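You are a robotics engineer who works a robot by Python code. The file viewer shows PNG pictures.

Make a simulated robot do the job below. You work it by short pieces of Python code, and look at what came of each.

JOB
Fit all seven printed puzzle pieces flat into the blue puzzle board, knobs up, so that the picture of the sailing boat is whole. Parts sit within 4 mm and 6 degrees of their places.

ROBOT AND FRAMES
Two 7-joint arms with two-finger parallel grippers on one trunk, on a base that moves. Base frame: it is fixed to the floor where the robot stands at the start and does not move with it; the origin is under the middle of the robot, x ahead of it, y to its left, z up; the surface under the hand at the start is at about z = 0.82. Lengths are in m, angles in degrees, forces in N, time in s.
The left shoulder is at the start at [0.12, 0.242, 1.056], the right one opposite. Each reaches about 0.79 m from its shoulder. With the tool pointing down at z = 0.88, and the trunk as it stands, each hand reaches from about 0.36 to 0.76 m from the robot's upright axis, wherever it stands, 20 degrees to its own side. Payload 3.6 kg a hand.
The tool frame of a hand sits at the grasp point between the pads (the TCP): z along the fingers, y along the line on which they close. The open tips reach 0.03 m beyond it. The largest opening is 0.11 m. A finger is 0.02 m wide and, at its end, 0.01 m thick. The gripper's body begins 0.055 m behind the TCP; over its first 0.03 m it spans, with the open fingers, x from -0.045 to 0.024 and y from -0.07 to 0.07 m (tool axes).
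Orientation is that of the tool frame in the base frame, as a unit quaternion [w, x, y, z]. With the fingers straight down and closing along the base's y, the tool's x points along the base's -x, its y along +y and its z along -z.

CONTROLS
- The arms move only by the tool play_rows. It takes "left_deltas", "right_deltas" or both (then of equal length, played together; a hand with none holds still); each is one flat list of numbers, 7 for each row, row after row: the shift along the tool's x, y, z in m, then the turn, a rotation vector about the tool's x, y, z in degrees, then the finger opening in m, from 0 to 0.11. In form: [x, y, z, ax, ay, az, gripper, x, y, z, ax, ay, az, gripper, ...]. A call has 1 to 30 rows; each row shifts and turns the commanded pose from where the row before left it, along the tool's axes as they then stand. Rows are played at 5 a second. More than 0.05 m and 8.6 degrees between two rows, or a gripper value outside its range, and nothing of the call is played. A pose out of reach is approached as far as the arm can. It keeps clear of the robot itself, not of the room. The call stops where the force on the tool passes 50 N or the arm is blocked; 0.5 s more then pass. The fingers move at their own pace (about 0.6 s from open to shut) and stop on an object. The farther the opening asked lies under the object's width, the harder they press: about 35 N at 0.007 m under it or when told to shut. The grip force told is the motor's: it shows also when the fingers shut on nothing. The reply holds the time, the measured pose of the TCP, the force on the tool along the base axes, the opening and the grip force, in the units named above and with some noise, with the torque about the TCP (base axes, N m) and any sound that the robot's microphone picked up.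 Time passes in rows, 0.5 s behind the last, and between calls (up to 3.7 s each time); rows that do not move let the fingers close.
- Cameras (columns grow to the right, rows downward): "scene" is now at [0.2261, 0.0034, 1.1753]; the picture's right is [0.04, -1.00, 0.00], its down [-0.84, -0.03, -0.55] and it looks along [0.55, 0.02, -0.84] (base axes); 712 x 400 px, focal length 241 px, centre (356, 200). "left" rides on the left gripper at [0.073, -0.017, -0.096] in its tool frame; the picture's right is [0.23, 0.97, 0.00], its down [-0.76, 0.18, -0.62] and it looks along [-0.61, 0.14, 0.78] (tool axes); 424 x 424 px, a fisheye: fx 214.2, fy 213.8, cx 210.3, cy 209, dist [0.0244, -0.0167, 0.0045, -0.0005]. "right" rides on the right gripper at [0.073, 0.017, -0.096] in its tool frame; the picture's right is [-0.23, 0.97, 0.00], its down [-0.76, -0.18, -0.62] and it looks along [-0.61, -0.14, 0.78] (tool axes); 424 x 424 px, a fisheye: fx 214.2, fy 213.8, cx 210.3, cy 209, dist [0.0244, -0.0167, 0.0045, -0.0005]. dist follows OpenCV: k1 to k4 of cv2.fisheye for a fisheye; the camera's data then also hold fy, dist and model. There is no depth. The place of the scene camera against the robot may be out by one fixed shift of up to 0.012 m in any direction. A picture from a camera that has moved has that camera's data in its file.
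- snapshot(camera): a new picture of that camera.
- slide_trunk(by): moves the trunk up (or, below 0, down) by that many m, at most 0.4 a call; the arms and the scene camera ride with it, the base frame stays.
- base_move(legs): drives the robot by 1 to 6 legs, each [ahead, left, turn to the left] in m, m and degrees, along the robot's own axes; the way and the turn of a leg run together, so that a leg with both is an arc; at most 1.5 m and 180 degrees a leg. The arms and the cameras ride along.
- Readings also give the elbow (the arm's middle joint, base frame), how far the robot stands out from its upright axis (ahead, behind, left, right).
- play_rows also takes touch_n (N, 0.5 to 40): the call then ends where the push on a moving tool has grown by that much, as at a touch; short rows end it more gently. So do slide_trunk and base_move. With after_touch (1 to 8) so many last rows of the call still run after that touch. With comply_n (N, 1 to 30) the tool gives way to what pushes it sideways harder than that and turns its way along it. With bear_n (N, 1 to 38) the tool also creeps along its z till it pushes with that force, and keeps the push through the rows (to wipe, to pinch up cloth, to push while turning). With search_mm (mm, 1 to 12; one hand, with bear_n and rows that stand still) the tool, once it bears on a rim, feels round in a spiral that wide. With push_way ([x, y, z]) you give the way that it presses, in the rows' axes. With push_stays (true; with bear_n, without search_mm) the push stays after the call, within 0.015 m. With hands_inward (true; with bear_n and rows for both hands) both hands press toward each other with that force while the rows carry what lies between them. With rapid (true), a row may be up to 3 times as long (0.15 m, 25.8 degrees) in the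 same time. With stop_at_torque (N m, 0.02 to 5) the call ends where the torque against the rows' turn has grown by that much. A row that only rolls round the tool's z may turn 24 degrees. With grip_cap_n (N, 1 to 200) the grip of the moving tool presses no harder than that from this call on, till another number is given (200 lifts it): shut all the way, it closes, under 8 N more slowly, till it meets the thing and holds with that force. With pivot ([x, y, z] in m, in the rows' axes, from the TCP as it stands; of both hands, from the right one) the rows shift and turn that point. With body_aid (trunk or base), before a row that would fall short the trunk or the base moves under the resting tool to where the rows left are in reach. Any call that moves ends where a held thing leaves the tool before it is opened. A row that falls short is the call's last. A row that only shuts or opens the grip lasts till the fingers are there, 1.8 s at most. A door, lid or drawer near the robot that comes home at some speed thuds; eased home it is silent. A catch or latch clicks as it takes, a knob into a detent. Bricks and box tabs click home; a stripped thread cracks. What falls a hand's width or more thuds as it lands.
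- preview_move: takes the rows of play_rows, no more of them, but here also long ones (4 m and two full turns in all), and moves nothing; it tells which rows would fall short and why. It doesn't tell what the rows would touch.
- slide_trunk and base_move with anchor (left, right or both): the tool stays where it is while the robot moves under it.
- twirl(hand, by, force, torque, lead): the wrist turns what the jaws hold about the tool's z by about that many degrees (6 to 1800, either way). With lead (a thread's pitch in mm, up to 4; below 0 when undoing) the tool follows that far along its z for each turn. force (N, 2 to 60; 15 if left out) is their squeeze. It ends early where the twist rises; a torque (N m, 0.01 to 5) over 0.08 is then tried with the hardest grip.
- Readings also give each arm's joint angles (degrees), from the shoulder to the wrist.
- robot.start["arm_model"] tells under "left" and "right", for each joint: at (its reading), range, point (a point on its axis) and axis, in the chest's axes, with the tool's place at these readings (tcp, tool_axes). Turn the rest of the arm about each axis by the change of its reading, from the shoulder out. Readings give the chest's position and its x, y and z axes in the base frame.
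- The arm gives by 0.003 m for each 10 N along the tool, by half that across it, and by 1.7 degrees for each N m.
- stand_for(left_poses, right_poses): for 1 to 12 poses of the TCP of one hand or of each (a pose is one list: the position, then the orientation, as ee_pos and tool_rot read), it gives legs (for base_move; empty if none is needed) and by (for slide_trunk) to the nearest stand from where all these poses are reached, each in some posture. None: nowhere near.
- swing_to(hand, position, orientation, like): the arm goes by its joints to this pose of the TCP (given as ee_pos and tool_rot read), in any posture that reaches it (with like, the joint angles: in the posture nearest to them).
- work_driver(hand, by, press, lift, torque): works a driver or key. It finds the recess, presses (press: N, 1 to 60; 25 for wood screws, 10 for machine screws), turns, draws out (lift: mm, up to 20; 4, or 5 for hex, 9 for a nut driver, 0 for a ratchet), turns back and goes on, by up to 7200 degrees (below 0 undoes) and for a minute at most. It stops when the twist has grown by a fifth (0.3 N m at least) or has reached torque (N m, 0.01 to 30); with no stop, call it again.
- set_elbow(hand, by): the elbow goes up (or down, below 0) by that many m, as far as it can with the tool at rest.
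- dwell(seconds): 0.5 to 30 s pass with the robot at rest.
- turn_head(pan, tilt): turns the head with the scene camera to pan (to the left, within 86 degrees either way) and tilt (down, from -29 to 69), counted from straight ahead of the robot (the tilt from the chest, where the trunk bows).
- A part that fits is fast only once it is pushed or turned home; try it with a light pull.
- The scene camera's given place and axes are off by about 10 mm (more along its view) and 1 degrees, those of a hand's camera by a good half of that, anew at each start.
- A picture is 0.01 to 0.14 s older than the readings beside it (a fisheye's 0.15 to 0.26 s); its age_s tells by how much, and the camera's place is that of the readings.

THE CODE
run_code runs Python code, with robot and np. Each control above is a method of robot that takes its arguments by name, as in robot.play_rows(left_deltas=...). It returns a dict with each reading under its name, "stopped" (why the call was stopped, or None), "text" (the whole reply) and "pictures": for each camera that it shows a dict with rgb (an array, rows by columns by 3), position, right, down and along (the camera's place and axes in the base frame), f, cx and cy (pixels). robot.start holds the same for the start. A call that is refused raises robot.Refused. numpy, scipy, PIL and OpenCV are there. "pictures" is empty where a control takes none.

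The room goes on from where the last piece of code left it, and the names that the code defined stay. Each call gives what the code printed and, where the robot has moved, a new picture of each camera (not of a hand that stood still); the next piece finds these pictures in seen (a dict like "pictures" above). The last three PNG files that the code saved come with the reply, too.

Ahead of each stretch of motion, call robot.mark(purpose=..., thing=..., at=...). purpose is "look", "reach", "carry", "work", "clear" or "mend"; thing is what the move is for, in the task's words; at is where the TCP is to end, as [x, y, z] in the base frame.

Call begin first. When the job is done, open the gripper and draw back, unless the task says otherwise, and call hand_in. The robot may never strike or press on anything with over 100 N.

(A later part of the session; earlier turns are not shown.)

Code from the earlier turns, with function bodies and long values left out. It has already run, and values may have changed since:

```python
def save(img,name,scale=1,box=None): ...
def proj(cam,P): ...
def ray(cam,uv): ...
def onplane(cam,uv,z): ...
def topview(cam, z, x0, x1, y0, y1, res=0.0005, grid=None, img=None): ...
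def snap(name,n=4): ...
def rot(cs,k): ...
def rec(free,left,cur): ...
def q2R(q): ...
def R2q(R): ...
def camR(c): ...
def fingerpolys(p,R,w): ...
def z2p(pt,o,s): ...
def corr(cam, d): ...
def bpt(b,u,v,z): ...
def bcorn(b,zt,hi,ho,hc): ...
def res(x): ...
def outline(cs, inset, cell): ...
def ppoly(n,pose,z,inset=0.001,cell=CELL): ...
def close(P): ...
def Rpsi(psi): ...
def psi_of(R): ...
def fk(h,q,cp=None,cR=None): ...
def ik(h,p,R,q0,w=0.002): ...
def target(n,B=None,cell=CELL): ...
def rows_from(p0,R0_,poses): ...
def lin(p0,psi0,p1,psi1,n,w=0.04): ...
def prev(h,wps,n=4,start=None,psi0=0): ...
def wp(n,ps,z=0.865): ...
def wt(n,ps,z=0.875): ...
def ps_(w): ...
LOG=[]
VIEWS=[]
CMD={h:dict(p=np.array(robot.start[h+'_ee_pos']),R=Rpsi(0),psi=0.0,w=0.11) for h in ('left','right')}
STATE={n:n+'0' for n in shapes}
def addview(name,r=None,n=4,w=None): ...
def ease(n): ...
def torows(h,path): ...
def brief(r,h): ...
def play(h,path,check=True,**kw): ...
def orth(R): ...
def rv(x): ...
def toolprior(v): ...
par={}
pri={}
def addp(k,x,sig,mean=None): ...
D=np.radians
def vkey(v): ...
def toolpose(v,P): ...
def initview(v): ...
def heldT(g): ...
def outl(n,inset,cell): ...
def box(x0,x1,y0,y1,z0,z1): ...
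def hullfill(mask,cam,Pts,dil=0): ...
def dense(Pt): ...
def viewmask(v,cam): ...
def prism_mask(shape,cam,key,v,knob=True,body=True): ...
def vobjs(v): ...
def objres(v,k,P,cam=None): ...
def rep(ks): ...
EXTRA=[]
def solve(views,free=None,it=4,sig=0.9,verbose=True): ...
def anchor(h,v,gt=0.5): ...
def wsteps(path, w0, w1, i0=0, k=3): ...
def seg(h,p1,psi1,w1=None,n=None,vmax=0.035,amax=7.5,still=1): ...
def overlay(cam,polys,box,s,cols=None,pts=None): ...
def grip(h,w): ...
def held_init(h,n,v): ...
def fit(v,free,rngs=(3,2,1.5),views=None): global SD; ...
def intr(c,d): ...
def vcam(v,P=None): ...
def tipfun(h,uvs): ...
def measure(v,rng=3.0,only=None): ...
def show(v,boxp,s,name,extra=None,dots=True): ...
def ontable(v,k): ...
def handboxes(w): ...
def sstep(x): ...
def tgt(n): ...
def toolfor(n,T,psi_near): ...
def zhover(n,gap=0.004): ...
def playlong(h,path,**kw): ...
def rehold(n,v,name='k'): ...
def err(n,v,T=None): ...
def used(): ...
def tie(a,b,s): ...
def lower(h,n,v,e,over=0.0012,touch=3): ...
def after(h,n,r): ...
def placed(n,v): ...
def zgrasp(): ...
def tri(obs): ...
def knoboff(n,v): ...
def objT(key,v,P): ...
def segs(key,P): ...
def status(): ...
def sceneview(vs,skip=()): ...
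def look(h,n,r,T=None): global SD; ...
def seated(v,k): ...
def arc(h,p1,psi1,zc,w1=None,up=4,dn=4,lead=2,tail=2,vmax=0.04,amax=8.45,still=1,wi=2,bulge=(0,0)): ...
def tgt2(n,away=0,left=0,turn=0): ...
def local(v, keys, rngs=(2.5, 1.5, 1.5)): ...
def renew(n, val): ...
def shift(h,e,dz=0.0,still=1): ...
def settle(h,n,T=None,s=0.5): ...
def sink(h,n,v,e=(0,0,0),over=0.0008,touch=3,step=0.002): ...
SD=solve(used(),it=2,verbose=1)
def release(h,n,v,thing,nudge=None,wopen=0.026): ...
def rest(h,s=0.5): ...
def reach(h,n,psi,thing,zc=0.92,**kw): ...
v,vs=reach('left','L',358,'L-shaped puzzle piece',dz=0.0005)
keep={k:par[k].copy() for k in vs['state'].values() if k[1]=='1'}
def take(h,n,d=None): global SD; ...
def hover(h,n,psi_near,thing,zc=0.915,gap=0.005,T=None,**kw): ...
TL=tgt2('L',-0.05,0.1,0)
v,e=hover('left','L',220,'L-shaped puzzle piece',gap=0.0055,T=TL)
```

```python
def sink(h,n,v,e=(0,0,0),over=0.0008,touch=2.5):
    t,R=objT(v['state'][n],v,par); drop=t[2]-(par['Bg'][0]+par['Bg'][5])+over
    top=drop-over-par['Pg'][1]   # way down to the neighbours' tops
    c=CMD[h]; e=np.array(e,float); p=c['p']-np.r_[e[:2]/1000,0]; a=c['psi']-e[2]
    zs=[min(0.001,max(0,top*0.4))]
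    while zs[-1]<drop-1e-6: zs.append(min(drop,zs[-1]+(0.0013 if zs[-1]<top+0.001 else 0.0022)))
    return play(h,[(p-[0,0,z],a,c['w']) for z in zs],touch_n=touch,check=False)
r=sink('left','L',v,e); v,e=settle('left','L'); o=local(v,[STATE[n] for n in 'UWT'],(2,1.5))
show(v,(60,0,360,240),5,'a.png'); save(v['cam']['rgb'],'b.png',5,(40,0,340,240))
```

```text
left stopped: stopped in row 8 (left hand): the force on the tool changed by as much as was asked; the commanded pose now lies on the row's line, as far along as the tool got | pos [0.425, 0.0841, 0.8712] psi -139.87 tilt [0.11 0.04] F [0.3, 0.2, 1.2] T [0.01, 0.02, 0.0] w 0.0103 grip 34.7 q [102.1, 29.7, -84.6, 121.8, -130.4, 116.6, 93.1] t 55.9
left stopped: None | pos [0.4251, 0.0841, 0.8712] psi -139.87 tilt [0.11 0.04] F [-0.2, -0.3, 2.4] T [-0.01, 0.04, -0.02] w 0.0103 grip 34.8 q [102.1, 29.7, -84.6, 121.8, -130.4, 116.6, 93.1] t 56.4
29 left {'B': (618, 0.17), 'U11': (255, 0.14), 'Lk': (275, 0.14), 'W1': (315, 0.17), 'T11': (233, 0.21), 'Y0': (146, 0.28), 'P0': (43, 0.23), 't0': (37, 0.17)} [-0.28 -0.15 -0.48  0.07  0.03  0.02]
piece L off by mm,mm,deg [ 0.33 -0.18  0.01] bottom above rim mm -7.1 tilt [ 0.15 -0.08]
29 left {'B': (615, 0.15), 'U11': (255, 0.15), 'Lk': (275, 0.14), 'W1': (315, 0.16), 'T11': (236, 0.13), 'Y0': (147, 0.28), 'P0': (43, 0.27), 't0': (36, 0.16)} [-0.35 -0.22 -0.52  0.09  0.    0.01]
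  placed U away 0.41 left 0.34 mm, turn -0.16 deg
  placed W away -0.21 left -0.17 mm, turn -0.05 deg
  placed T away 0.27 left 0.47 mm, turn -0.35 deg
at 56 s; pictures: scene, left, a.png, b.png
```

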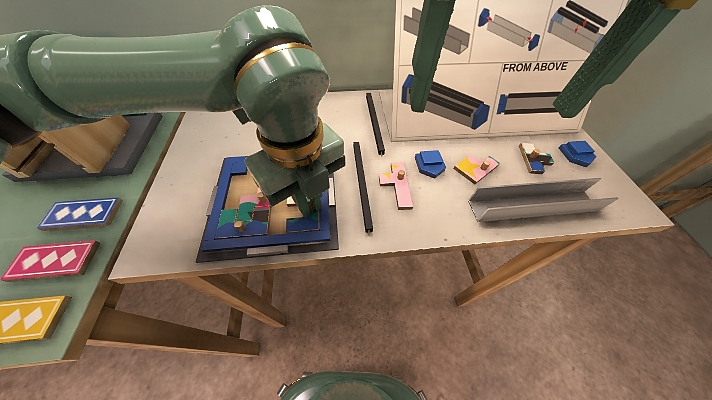

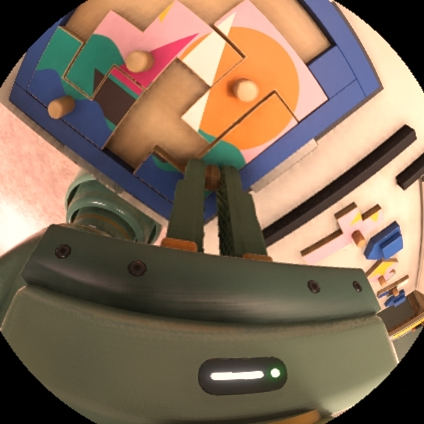

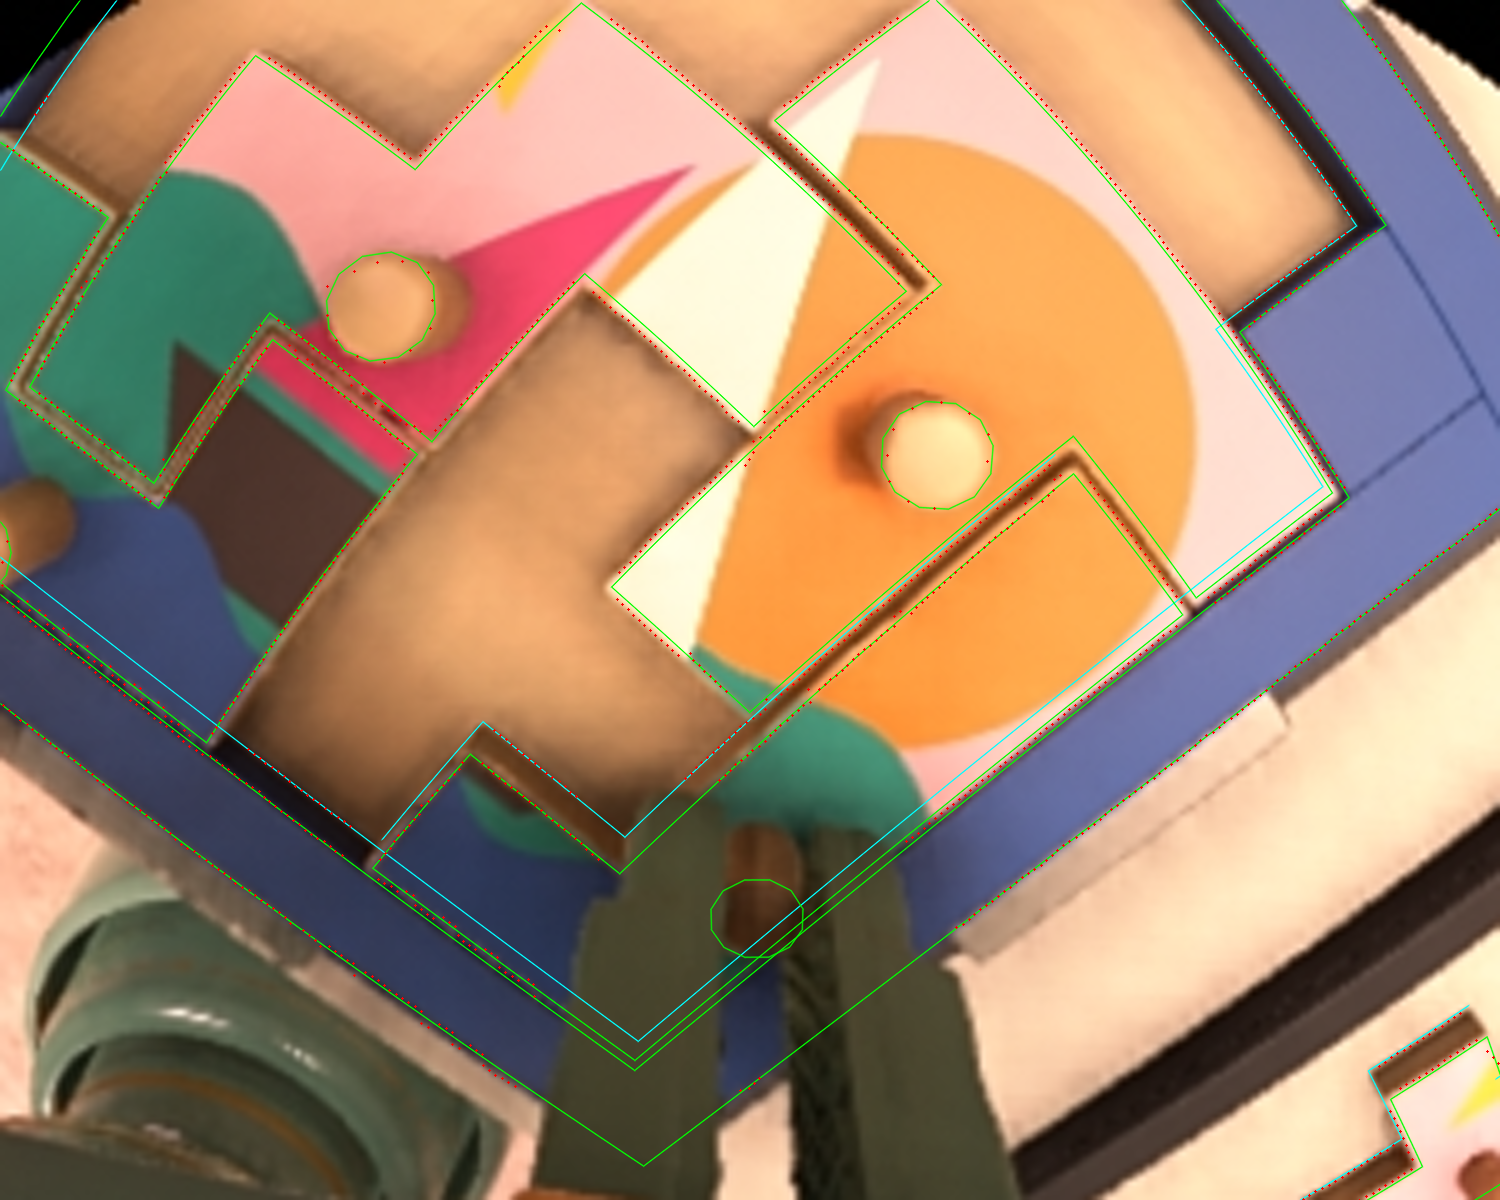

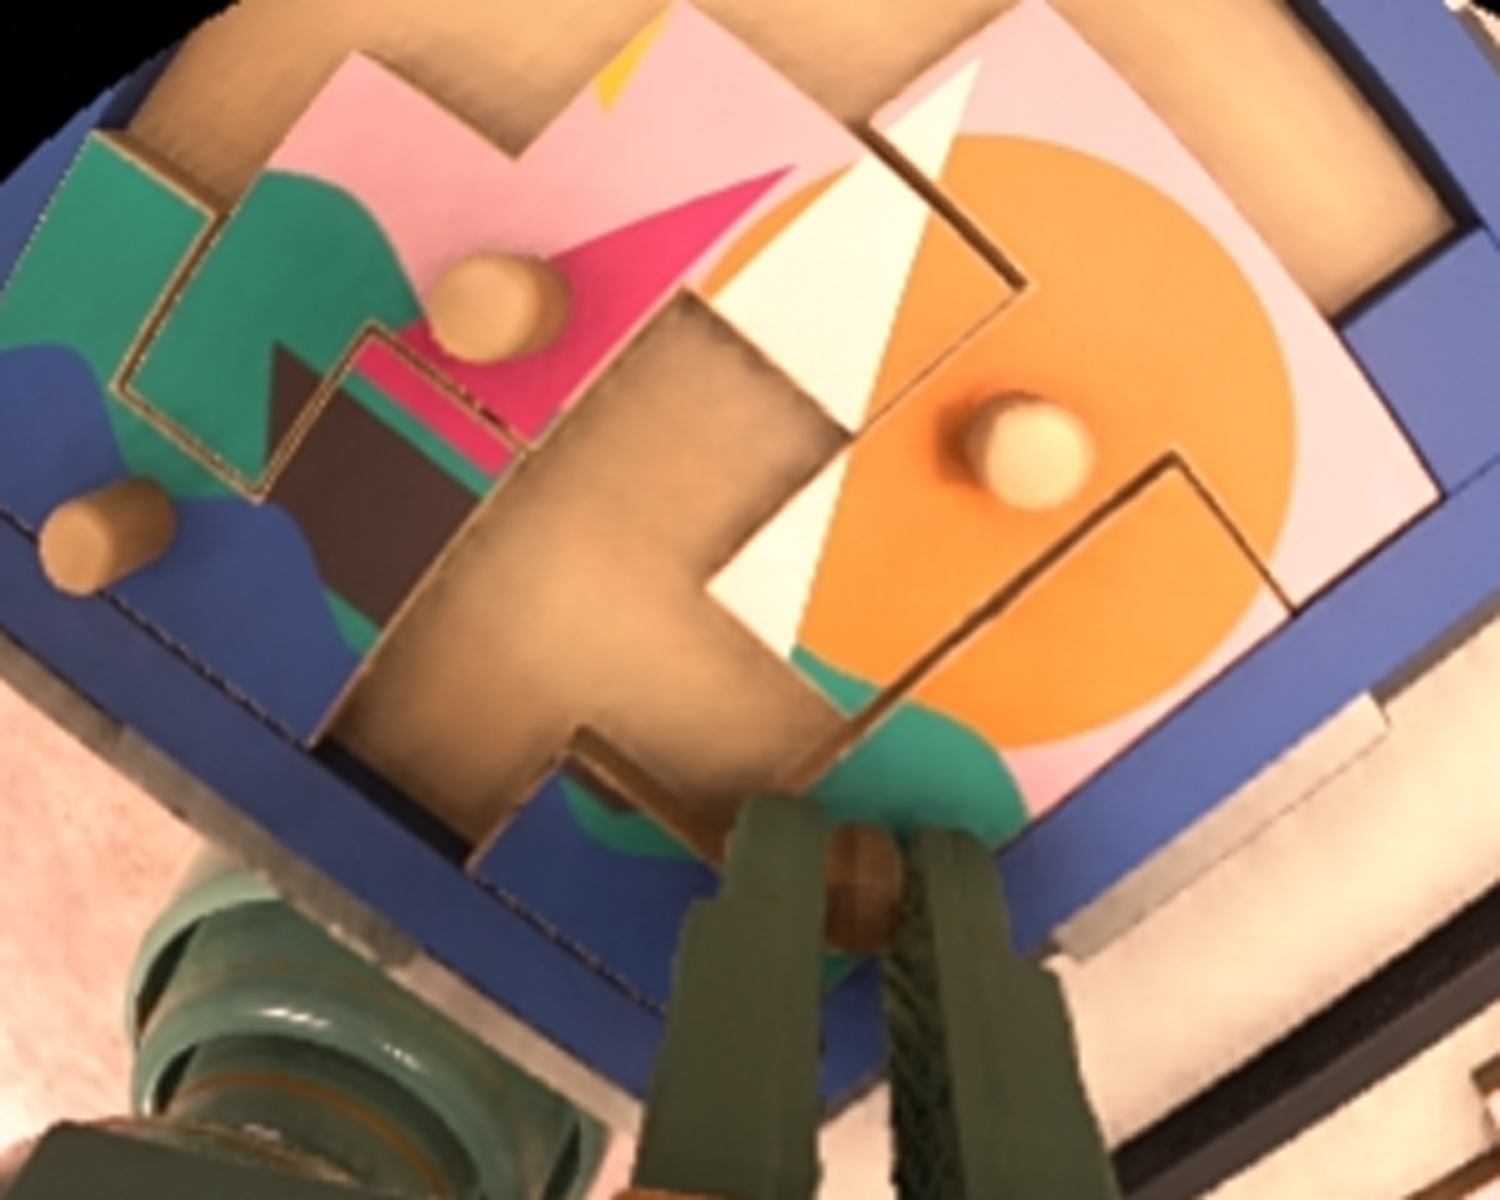

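```python
kT=renew('T',o['T11']); 
for w_ in (VIEWS[26],VIEWS[28],v):
    w_['state']['T']=kT
    if 'T11' in w_['meas']: w_['meas'][kT]=w_['meas'].pop('T11')
pri[kT][1][:]=[.003,.003,D(3)]
EXTRA.append(seated(v,'Lk')); SD=solve(used(),it=2,verbose=2); status(); err('L',v); rep(['Y0','P0','t0'])
def rotwp(w,th):
    c,s=np.cos(D(-th)),np.sin(D(-th)); return (c*w[0]-s*w[1],s*w[0]+c*w[1],w[2],w[3]-th)
def pk(n,ps,z): return (par[n+'0'][0],par[n+'0'][1],z,ps)
def pc(n,ps,z): T=tgt(n); return (T[0],T[1],z,ps)
for th in (8,12,15,18):
    W_=[pk('t',-25,.92),pk('t',-25,.86),pc('t',-12,.92),pc('t',-12,.868),pk('Y',-100,.92),pk('Y',-100,.86),pc('Y',-8,.92),pc('Y',-8,.868),pk('P',-15,.92),pk('P',-15,.86),pc('P',-137,.92),pc('P',-137,.868),pc('P',-137,.96)]
    print(th,prev('right',[rotwp(w,th) for w in W_],n=2)['text'])
c=vcam(VIEWS[0]); print(onplane(c,np.array([[80,360.],[110,283]]),0.85))
```

```text
28 left {'B': (628, 0.12), 'U11': (244, 0.13), 'Lk': (257, 0.18), 'W1': (292, 0.13), 'Y0': (144, 0.3), 'P0': (48, 0.23), 't0': (38, 0.21), 'T12': (278, 0.1)} [ 0.24 -0.07 -0.41  0.08 -0.03 -0.05]
29 left {'B': (615, 0.15), 'U11': (255, 0.14), 'Lk': (275, 0.13), 'W1': (315, 0.15), 'Y0': (147, 0.28), 'P0': (43, 0.25), 't0': (36, 0.15), 'T12': (236, 0.11)} [-0.3  -0.18 -0.46  0.08  0.02  0.  ]
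  placed U away 0.38 left 0.37 mm, turn -0.15 deg
  placed W away -0.17 left -0.16 mm, turn -0.11 deg
  placed T away 0.30 left 0.45 mm, turn -0.38 deg
piece L off by mm,mm,deg [ 0.32 -0.2  -0.01] bottom above rim mm -6.9 tilt [ 0.06 -0.19]
Y0 [0.50799, -0.0682, 0.0889] sd [0.00029, 0.0003, 0.00286]
P0 [0.53986, -0.22891, -0.86361] sd [0.00053, 0.00059, 0.00976]
t0 [0.5777, -0.33695, -0.06843] sd [0.00073, 0.00098, 0.00948]
8 right hand would fall short: row 6, 7, 8, 9, 10, 11, 12, 13, 14, 15, 16, 17, 22, 23, 24, 25, 26 (row 6: the arm would meet the other arm; short by 0.078 m and 2.0 degrees; the last pose is in reach with the trunk moved by -0.15 m; with body_aid the robot looks for a place from which the rows are in reach)
12 right hand would fall short: row 6, 7, 8, 9, 10, 11, 12, 13, 14, 15, 16, 17, 22, 23, 24, 25, 26 (row 6: the arm would meet the other arm; short by 0.05 m and 1.0 degrees; the last pose is in reach with the trunk moved by 0.1 m; with body_aid the robot looks for a place from which the rows are in reach)
15 right hand would fall short: row 6, 7, 8, 9, 14, 22, 23, 24, 25, 26 (row 6: the arm would meet the other arm; short by 0.027 m and 1.0 degrees; the last pose is in reach with the trunk moved by 0.05 m; with body_aid the robot looks for a place from which the rows are in reach)
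18 right hand would fall short: row 8, 22, 23, 24, 25, 26 (row 8: the arm would meet the other arm; short by 0.008 m and 0.0 degrees; the last pose is in reach with the trunk moved by 0.05 m; with body_aid the robot looks for a place from which the rows are in reach)
[[0.2114 0.3036 0.85  ]
 [0.2934 0.3211 0.85  ]]
at 56 s; pictures: scene
```

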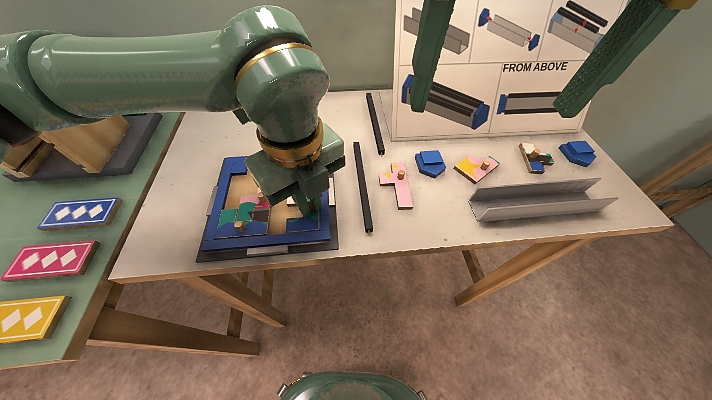

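```python
r=release('left','L',v,'L-shaped puzzle piece')
PK=[0.38,0.33,1.0]
robot.mark(purpose='clear',thing='L-shaped puzzle piece',at=PK)
c=CMD['left']; n=13; t=np.arange(1,n+1); s=sstep((t-2)/(n-2)); z=c['p'][2]+0.05*sstep(t/4)+(PK[2]-c['p'][2]-0.05)*sstep((t-2)/(n-2))
path=[(np.r_[c['p'][:2]+(np.array(PK[:2])-c['p'][:2])*s[i],z[i]],c['psi'],c['w']) for i in range(n)]
r=play('left',path); vs=addview('scene',n=8); vr=addview('right',r); 
for th in (6,9,12,15):
    print(th,prev('right',[rotwp(w,th) for w in W_],n=2)['text'])
keep={k:par[k].copy() for k in vs['state'].values() if k[1]=='1'}
sceneview(vs); status(); show(vs,(195,140,345,265),8,'b.png'); par.update({k:keep[k] for k in keep if k!='L1'})
```

```text
anchor [ 0.23 -0.86 -0.06] 0.06 [0.12 0.01 0.  ]
left stopped: None | pos [0.4253, 0.0841, 0.871] psi -139.87 tilt [0. 0.] F [0.7, 0.4, -0.1] T [-0.01, 0.02, 0.02] w 0.0254 grip 0.1 q [102.1, 29.7, -84.6, 121.8, -130.4, 116.6, 93.1] t 57.1
left stopped: None | pos [0.3777, 0.3311, 0.9998] psi -140.01 tilt [ 0.04 -0.11] F [0.4, -0.3, 0.9] T [-0.03, 0.07, 0.01] w 0.0254 grip 0.1 q [125.3, 78.3, -80.5, 130.8, -120.8, 138.4, 43.7] t 60.1
6 every row is in reach
9 every row is in reach
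12 every row is in reach
15 every row is in reach
30 scene {'B': (518, 0.17), 'U11': (95, 0.21), 'L1': (90, 0.17), 'W1': (78, 0.18), 'T12': (79, 0.17), 'Y0': (83, 0.24), 'P0': (64, 0.17), 't0': (75, 0.22)} [-0.03  0.1  -0.03  0.02  0.01 -0.  ]
  placed U away 0.40 left 0.41 mm, turn -0.12 deg
  placed L away 0.29 left -0.43 mm, turn -0.41 deg
  placed W away -0.19 left -0.44 mm, turn -0.46 deg
  placed T away 0.28 left 0.18 mm, turn -0.56 deg
at 60 s; pictures: scene, left, b.png
```

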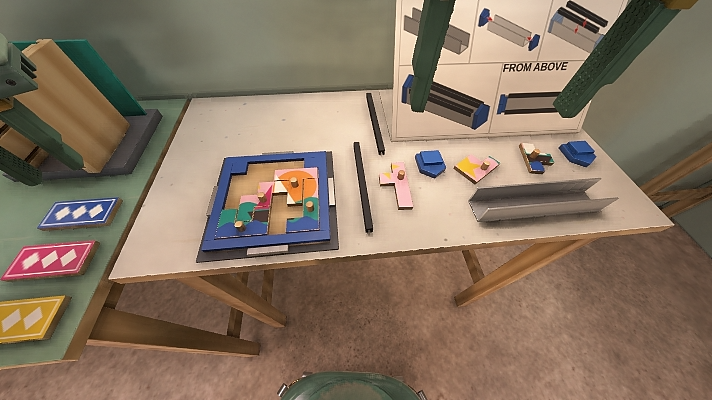

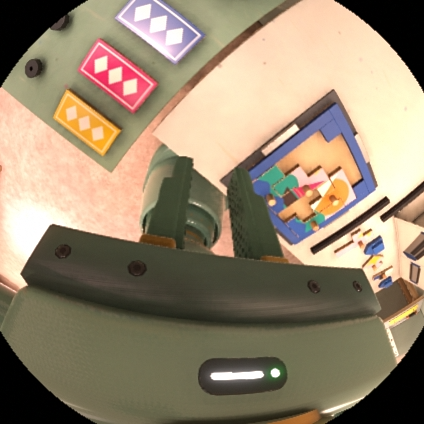

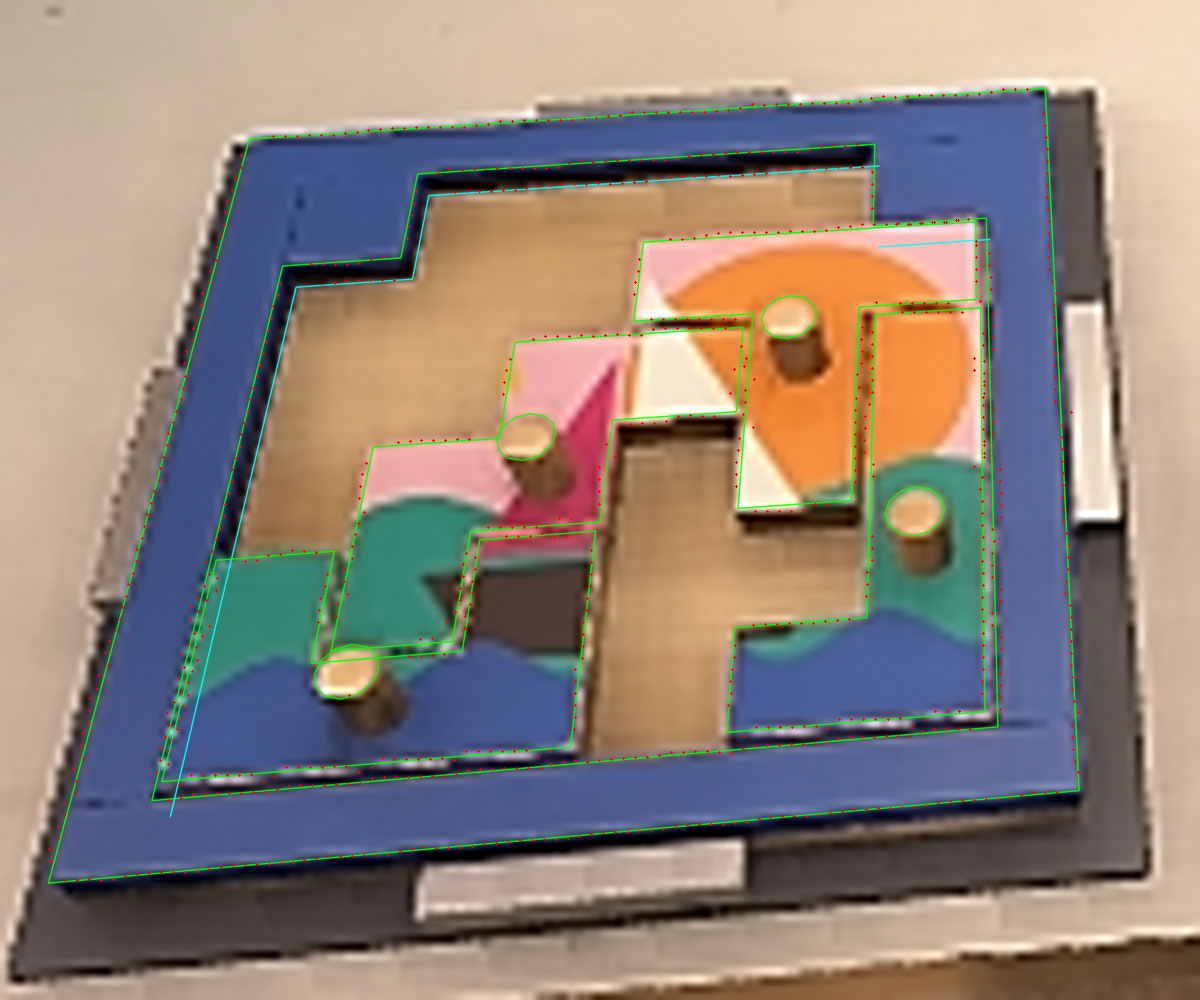

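```python
vl=addview('left',r); initview(vl); fit(vl,[vkey(vl)])
vr['cmd']=dict(p=vr['ee'],R=q2R(vr['q'])); initview(vr); vr['vk']='v2'; vr['tp']=toolprior(VIEWS[2]); fit(vr,[]if False else ['v2'])
g=par['t0']; robot.mark(purpose='reach',thing='small T-shaped puzzle piece',at=[float(g[0]),float(g[1]),0.86])
r=robot.base_move(legs=[[0,0,10]]); print(r['text']); 
for h in ('left','right'):
    R=q2R(r[h+'_tool_rot']); a=CMD[h]['psi']+10; a+=(psi_of(R)-a+180)%360-180; CMD[h]=dict(p=np.array(r[h+'_ee_pos']),R=Rpsi(a),psi=a,w=CMD[h]['w']); print(CMD[h]['p'],a)
LOG.append(('right',dict(CMD['right']),r))
```

```text
32 left {'B': (376, 0.22), 'U11': (77, 0.37), 'L1': (60, 0.24), 'W1': (81, 0.37), 'T12': (68, 0.31), 'Y0': (50, 0.35), 'P0': (21, 0.41)} [ 0.8  -2.15  0.28 -0.11 -0.14 -0.05]
31 right {'B': (375, 0.2), 'U11': (68, 0.37), 'L1': (83, 0.2), 'W1': (62, 0.36), 'T12': (70, 0.13), 'Y0': (70, 0.32), 'P0': (51, 0.18)} [ 0.11 -0.02 -0.12  0.03  0.02 -0.04]
time_s: 61.2
left_ee_pos: [0.3156, 0.3916, 1.0002]
left_tool_rot: [0.001, 0.906, 0.424, 0.001]
left_ft_force: [0.0, -1.1, -0.3]
left_wrist_torque: [-0.02, -0.01, 0.02]
left_width: 0.0254
left_grip_force: 0.1
left_joint angles: [125.3, 78.2, -80.5, 130.8, -120.9, 138.5, 43.8]
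left_elbow: [0.1078, 0.5686, 1.0895]
right_ee_pos: [0.4124, -0.0276, 1.0823]
right_tool_rot: [-0.001, -0.088, 0.996, -0.001]
right_ft_force: [-0.2, -0.4, -0.4]
right_wrist_torque: [-0.01, 0.06, -0.01]
right_width: 0.1098
right_grip_force: 0.1
right_joint angles: [141.4, 31.3, -86.9, 112.9, -94.7, 120.0, -136.1]
right_elbow: [0.4114, -0.3125, 1.2195]
trunk travel left (down, up): [-0.175, 0.588]
robot x, y, heading: [0.0008, -0.0003, 9.7]
stands out: [0.459, 0.285, 0.608, 0.439]
chest position: [0.1003, 0.0179, 1.0618]
chest axes: [[0.9448, 0.1667, -0.2821], [-0.1736, 0.9848, 0.0003], [0.2779, 0.0487, 0.9594]]
head pan, tilt: [2.2, 56.8]
[0.3156 0.3916 1.0002] 230.15843136448564
[ 0.4124 -0.0276  1.0823] 10.098220091704803
at 61 s; pictures: scene, right, left
```

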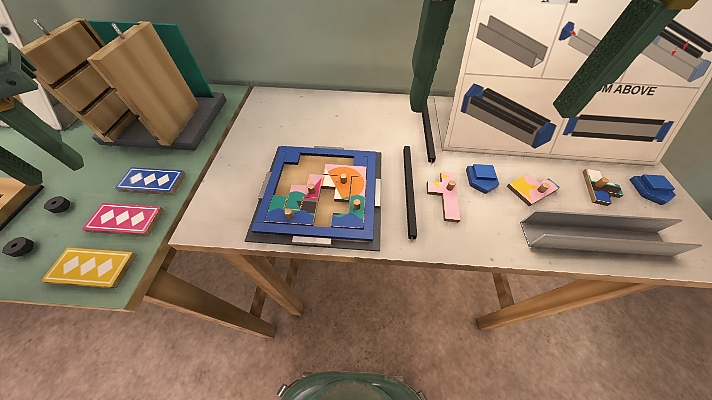

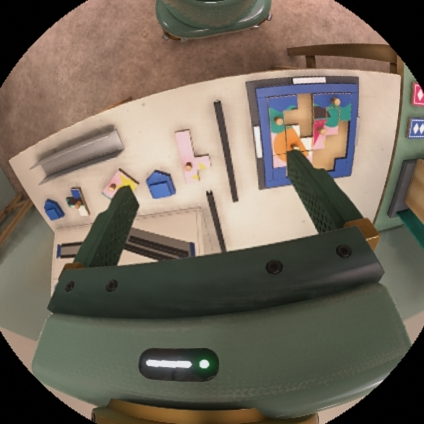

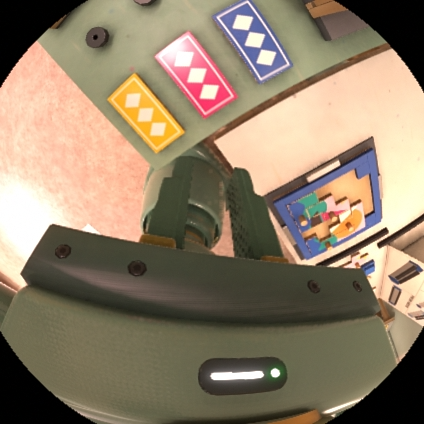

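```python
vs=addview('scene',n=8); vr=addview('right',r); initview(vr); initview(vs)
fit(vs,[vkey(vs)],(4,3,2,1.5)); fit(vr,[vkey(vr)],(4,3,2,1.5))
SD=solve(used(),it=2,verbose=2); rep(['m_right','t0','Y0','P0']); status()
def tiptiles(vv):
    ims=[]
    for v in vv:
        p,R=toolpose(v,par); cam=vcam(v); w=v['w']; row=[]
        for sg in (-1,1):
            u=proj(cam,p+R@np.array([0,sg*(w/2+0.004),0.024])).round().astype(int); print(v['id'],sg,u)
            row.append(overlay(cam,fingerpolys(p,R,w),(u[0]-24,u[1]-24,u[0]+24,u[1]+24),10))
        ims.append(np.vstack(row))
    save(np.hstack(ims),'a.png')
tiptiles([VIEWS[2],vr,VIEWS[1],VIEWS[5]][:3])
```

```text
33 scene {'B': (496, 0.15), 'U11': (89, 0.25), 'L1': (92, 0.19), 'W1': (72, 0.22), 'T12': (79, 0.18), 'Y0': (84, 0.21), 'P0': (81, 0.24), 't0': (90, 0.21)} [ 0.27 -0.02  0.02  0.02 -0.01  0.  ]
34 right {'B': (367, 0.39), 'U11': (77, 0.36), 'L1': (87, 0.34), 'W1': (69, 0.31), 'T12': (53, 0.24), 'Y0': (71, 0.49), 'P0': (39, 0.32), 't0': (28, 0.31)} [-0.61  0.33 -0.15  0.08  0.19 -0.02]
33 scene {'B': (496, 0.14), 'U11': (89, 0.25), 'L1': (92, 0.19), 'W1': (72, 0.22), 'T12': (79, 0.19), 'Y0': (84, 0.21), 'P0': (81, 0.23), 't0': (90, 0.21)} [ 0.2  -0.03  0.01  0.01 -0.01  0.  ]
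34 right {'B': (367, 0.39), 'U11': (77, 0.36), 'L1': (87, 0.34), 'W1': (69, 0.31), 'T12': (53, 0.24), 'Y0': (71, 0.52), 'P0': (39, 0.24), 't0': (28, 0.3)} [-0.32  0.2  -0.05  0.04  0.1  -0.  ]
m_right [0.00298, 0.0004, -0.00127, -0.00118, -0.00078, 0.00507, -0.00079, -8e-05, 0.0367, 0.03635, -0.0007] sd [0.00088, 0.00153, 0.00165, 0.00428, 0.00384, 0.00203, 0.0036, 0.00159, 0.82603, 0.73168, 0.0025]
t0 [0.57789, -0.33761, -0.06756] sd [0.00066, 0.00086, 0.00734]
Y0 [0.50802, -0.06841, 0.08933] sd [0.00028, 0.00029, 0.00267]
P0 [0.53992, -0.22936, -0.86557] sd [0.00049, 0.00054, 0.00776]
  placed U away 0.39 left 0.36 mm, turn -0.14 deg
  placed L away 0.33 left -0.52 mm, turn -0.36 deg
  placed W away -0.17 left -0.17 mm, turn -0.11 deg
  placed T away 0.31 left 0.44 mm, turn -0.38 deg
2 -1 [128 201]
2 1 [292 168]
34 -1 [128 201]
34 1 [292 168]
1 -1 [120 163]
1 1 [292 197]
at 61 s; pictures: a.png
```

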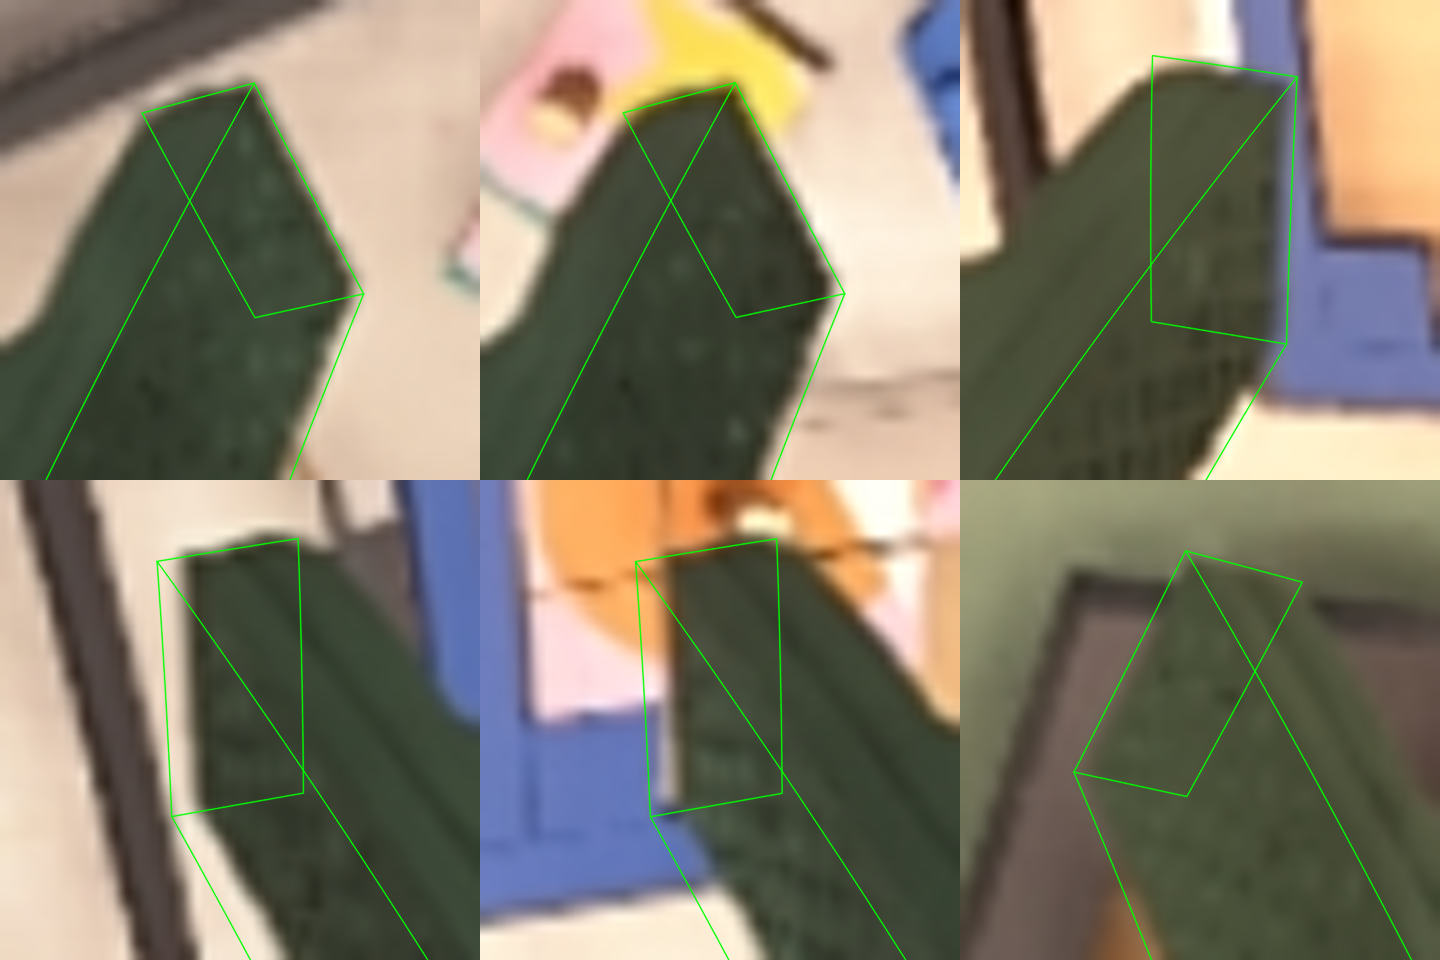

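```python
vr.pop('meas')
tr=[[z2p((252,86),(104,177),10),z2p((184,77),(268,144),10)]]*2
EXTRA.append((['m_right'],tipfun('right',tr)))
SD=solve(used(),it=2,verbose=False); rep(['m_right'])
g=par['t0']; robot.mark(purpose='reach',thing='small T-shaped puzzle piece',at=[float(g[0]),float(g[1]),0.86])
r=play('right',seg('right',[g[0]-0.003,g[1]+0.004,0.935],-20,0.032,still=0,vmax=0.04)); r=rest('right'); v=addview('right',r); initview(v)
fit(v,[vkey(v),'t0'],(4,3,2,1.5)); SD=solve(used(),it=2,verbose=1); rep(['m_right','t0']); knoboff('t',v)
p,R=toolpose(v,par); show(v,(20,0,424,260),4,'a.png',extra=fingerpolys(p,R,v['w']))
```

```text
m_right [0.00227, 0.00078, -0.00119, -0.00168, -0.00066, 0.00434, -0.00024, -0.0, -0.08282, -0.04514, -0.00036] sd [0.00074, 0.0011, 0.00167, 0.00438, 0.00419, 0.00262, 0.00375, 0.00159, 0.82635, 0.78537, 0.00219]
right stopped: None | pos [0.5713, -0.3331, 0.934] psi -19.92 tilt [-0.23  0.04] F [0.1, 0.3, -0.2] T [-0.03, 0.01, 0.02] w 0.0317 grip 0.1 q [132.7, 71.7, -110.1, 99.3, -119.3, 115.0, -161.7] t 65.4
35 right {'P0': (162, 0.26), 't0': (133, 0.19)} [ 0.09  0.4   0.06  0.07  0.   -0.08]
35 right {'P0': (162, 0.2), 't0': (133, 0.2)} [ 0.1   0.13  0.23  0.02 -0.   -0.02]
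m_right [0.00234, 0.00114, -0.00179, -0.0015, -0.00086, 0.00505, 0.00101, -0.00031, -0.11034, 0.08028, -0.00068] sd [0.00068, 0.00097, 0.00129, 0.00426, 0.00395, 0.0023, 0.00329, 0.00151, 0.81434, 0.77258, 0.00202]
t0 [0.5773, -0.33687, -0.06655] sd [0.00056, 0.00056, 0.00509]
knob base in the tool frame, mm [ -6.6   -1.58 107.13]
at 66 s; pictures: scene, right, a.png
```

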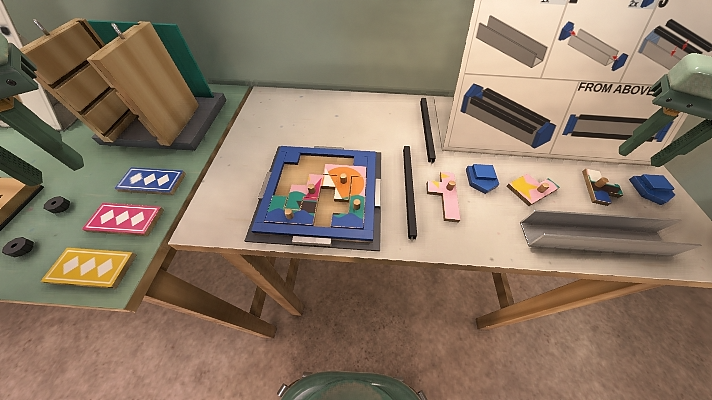

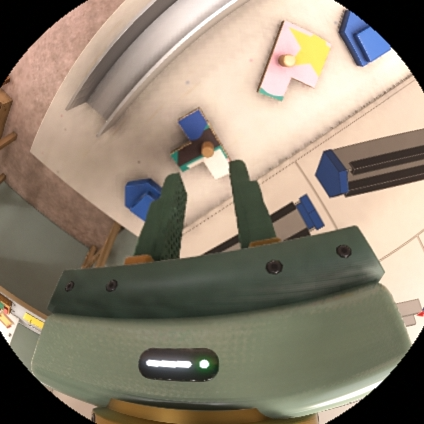

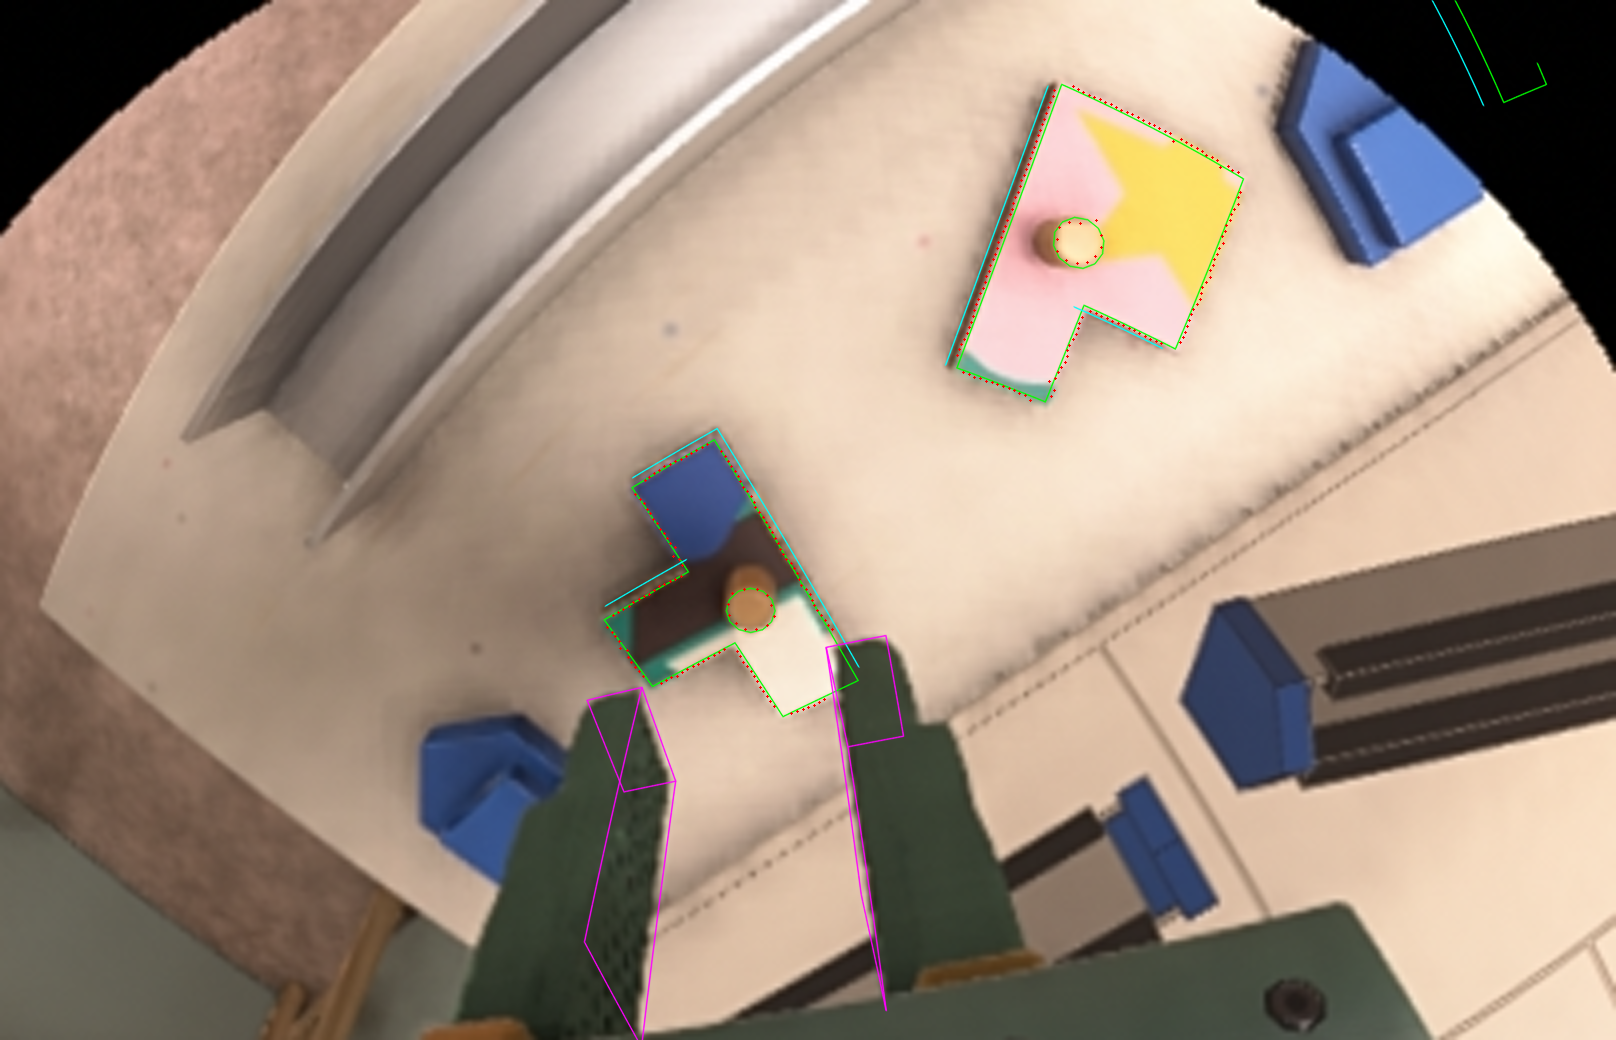

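```python
anchor('right',v); g=par['t0']; c=CMD['right']; P1=np.array([g[0],g[1],zgrasp()+0.001])
ts_=ease(6); path=[(np.r_[c['p'][:2]+(P1-c['p'])[:2]*min(1,(i+1)/3),c['p'][2]+(P1[2]-c['p'][2])*t],c['psi']+(-22-c['psi'])*min(1,(i+1)/3),c['w']) for i,t in enumerate(ts_)]
r=play('right',path); r=rest('right'); v=addview('right',r); initview(v)
fit(v,[vkey(v),'t0'],(4,3,2,1.5)); SD=solve(used(),it=2,verbose=2); rep(['m_right','t0']); d=knoboff('t',v)
p,R=toolpose(v,par); show(v,(100,60,400,260),5,'a.png',extra=fingerpolys(p,R,v['w']))
```

```text
anchor [-3.03  0.37 -0.18] 0.01 [ 0.07  0.12 -0.  ]
right stopped: None | pos [0.577, -0.3374, 0.8587] psi -22.01 tilt [-0.34  0.07] F [0.2, 0.1, 0.4] T [-0.04, 0.01, 0.02] w 0.0317 grip 0.1 q [121.6, 72.2, -109.9, 99.0, -117.6, 101.6, -153.8] t 67.4
36 right {'P0': (230, 0.22), 't0': (155, 0.16)} [ 0.11 -0.08 -1.25 -0.11 -0.   -0.07]
35 right {'P0': (162, 0.19), 't0': (133, 0.19)} [-0.01  0.39  0.3   0.08  0.01 -0.01]
36 right {'P0': (230, 0.18), 't0': (155, 0.16)} [ 0.1  -0.03 -0.36 -0.07 -0.   -0.01]
m_right [0.00255, 0.0005, -0.00074, -0.00306, -0.0018, 0.00532, -0.00124, -0.00092, -0.14319, 0.13469, -0.00078] sd [0.00058, 0.00083, 0.00105, 0.004, 0.00372, 0.00217, 0.00284, 0.00143, 0.79319, 0.75898, 0.00183]
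t0 [0.57687, -0.33617, -0.06564] sd [0.00052, 0.00047, 0.00363]
knob base in the tool frame, mm [ 0.61  0.49 32.42]
at 68 s; pictures: scene, right, a.png
```

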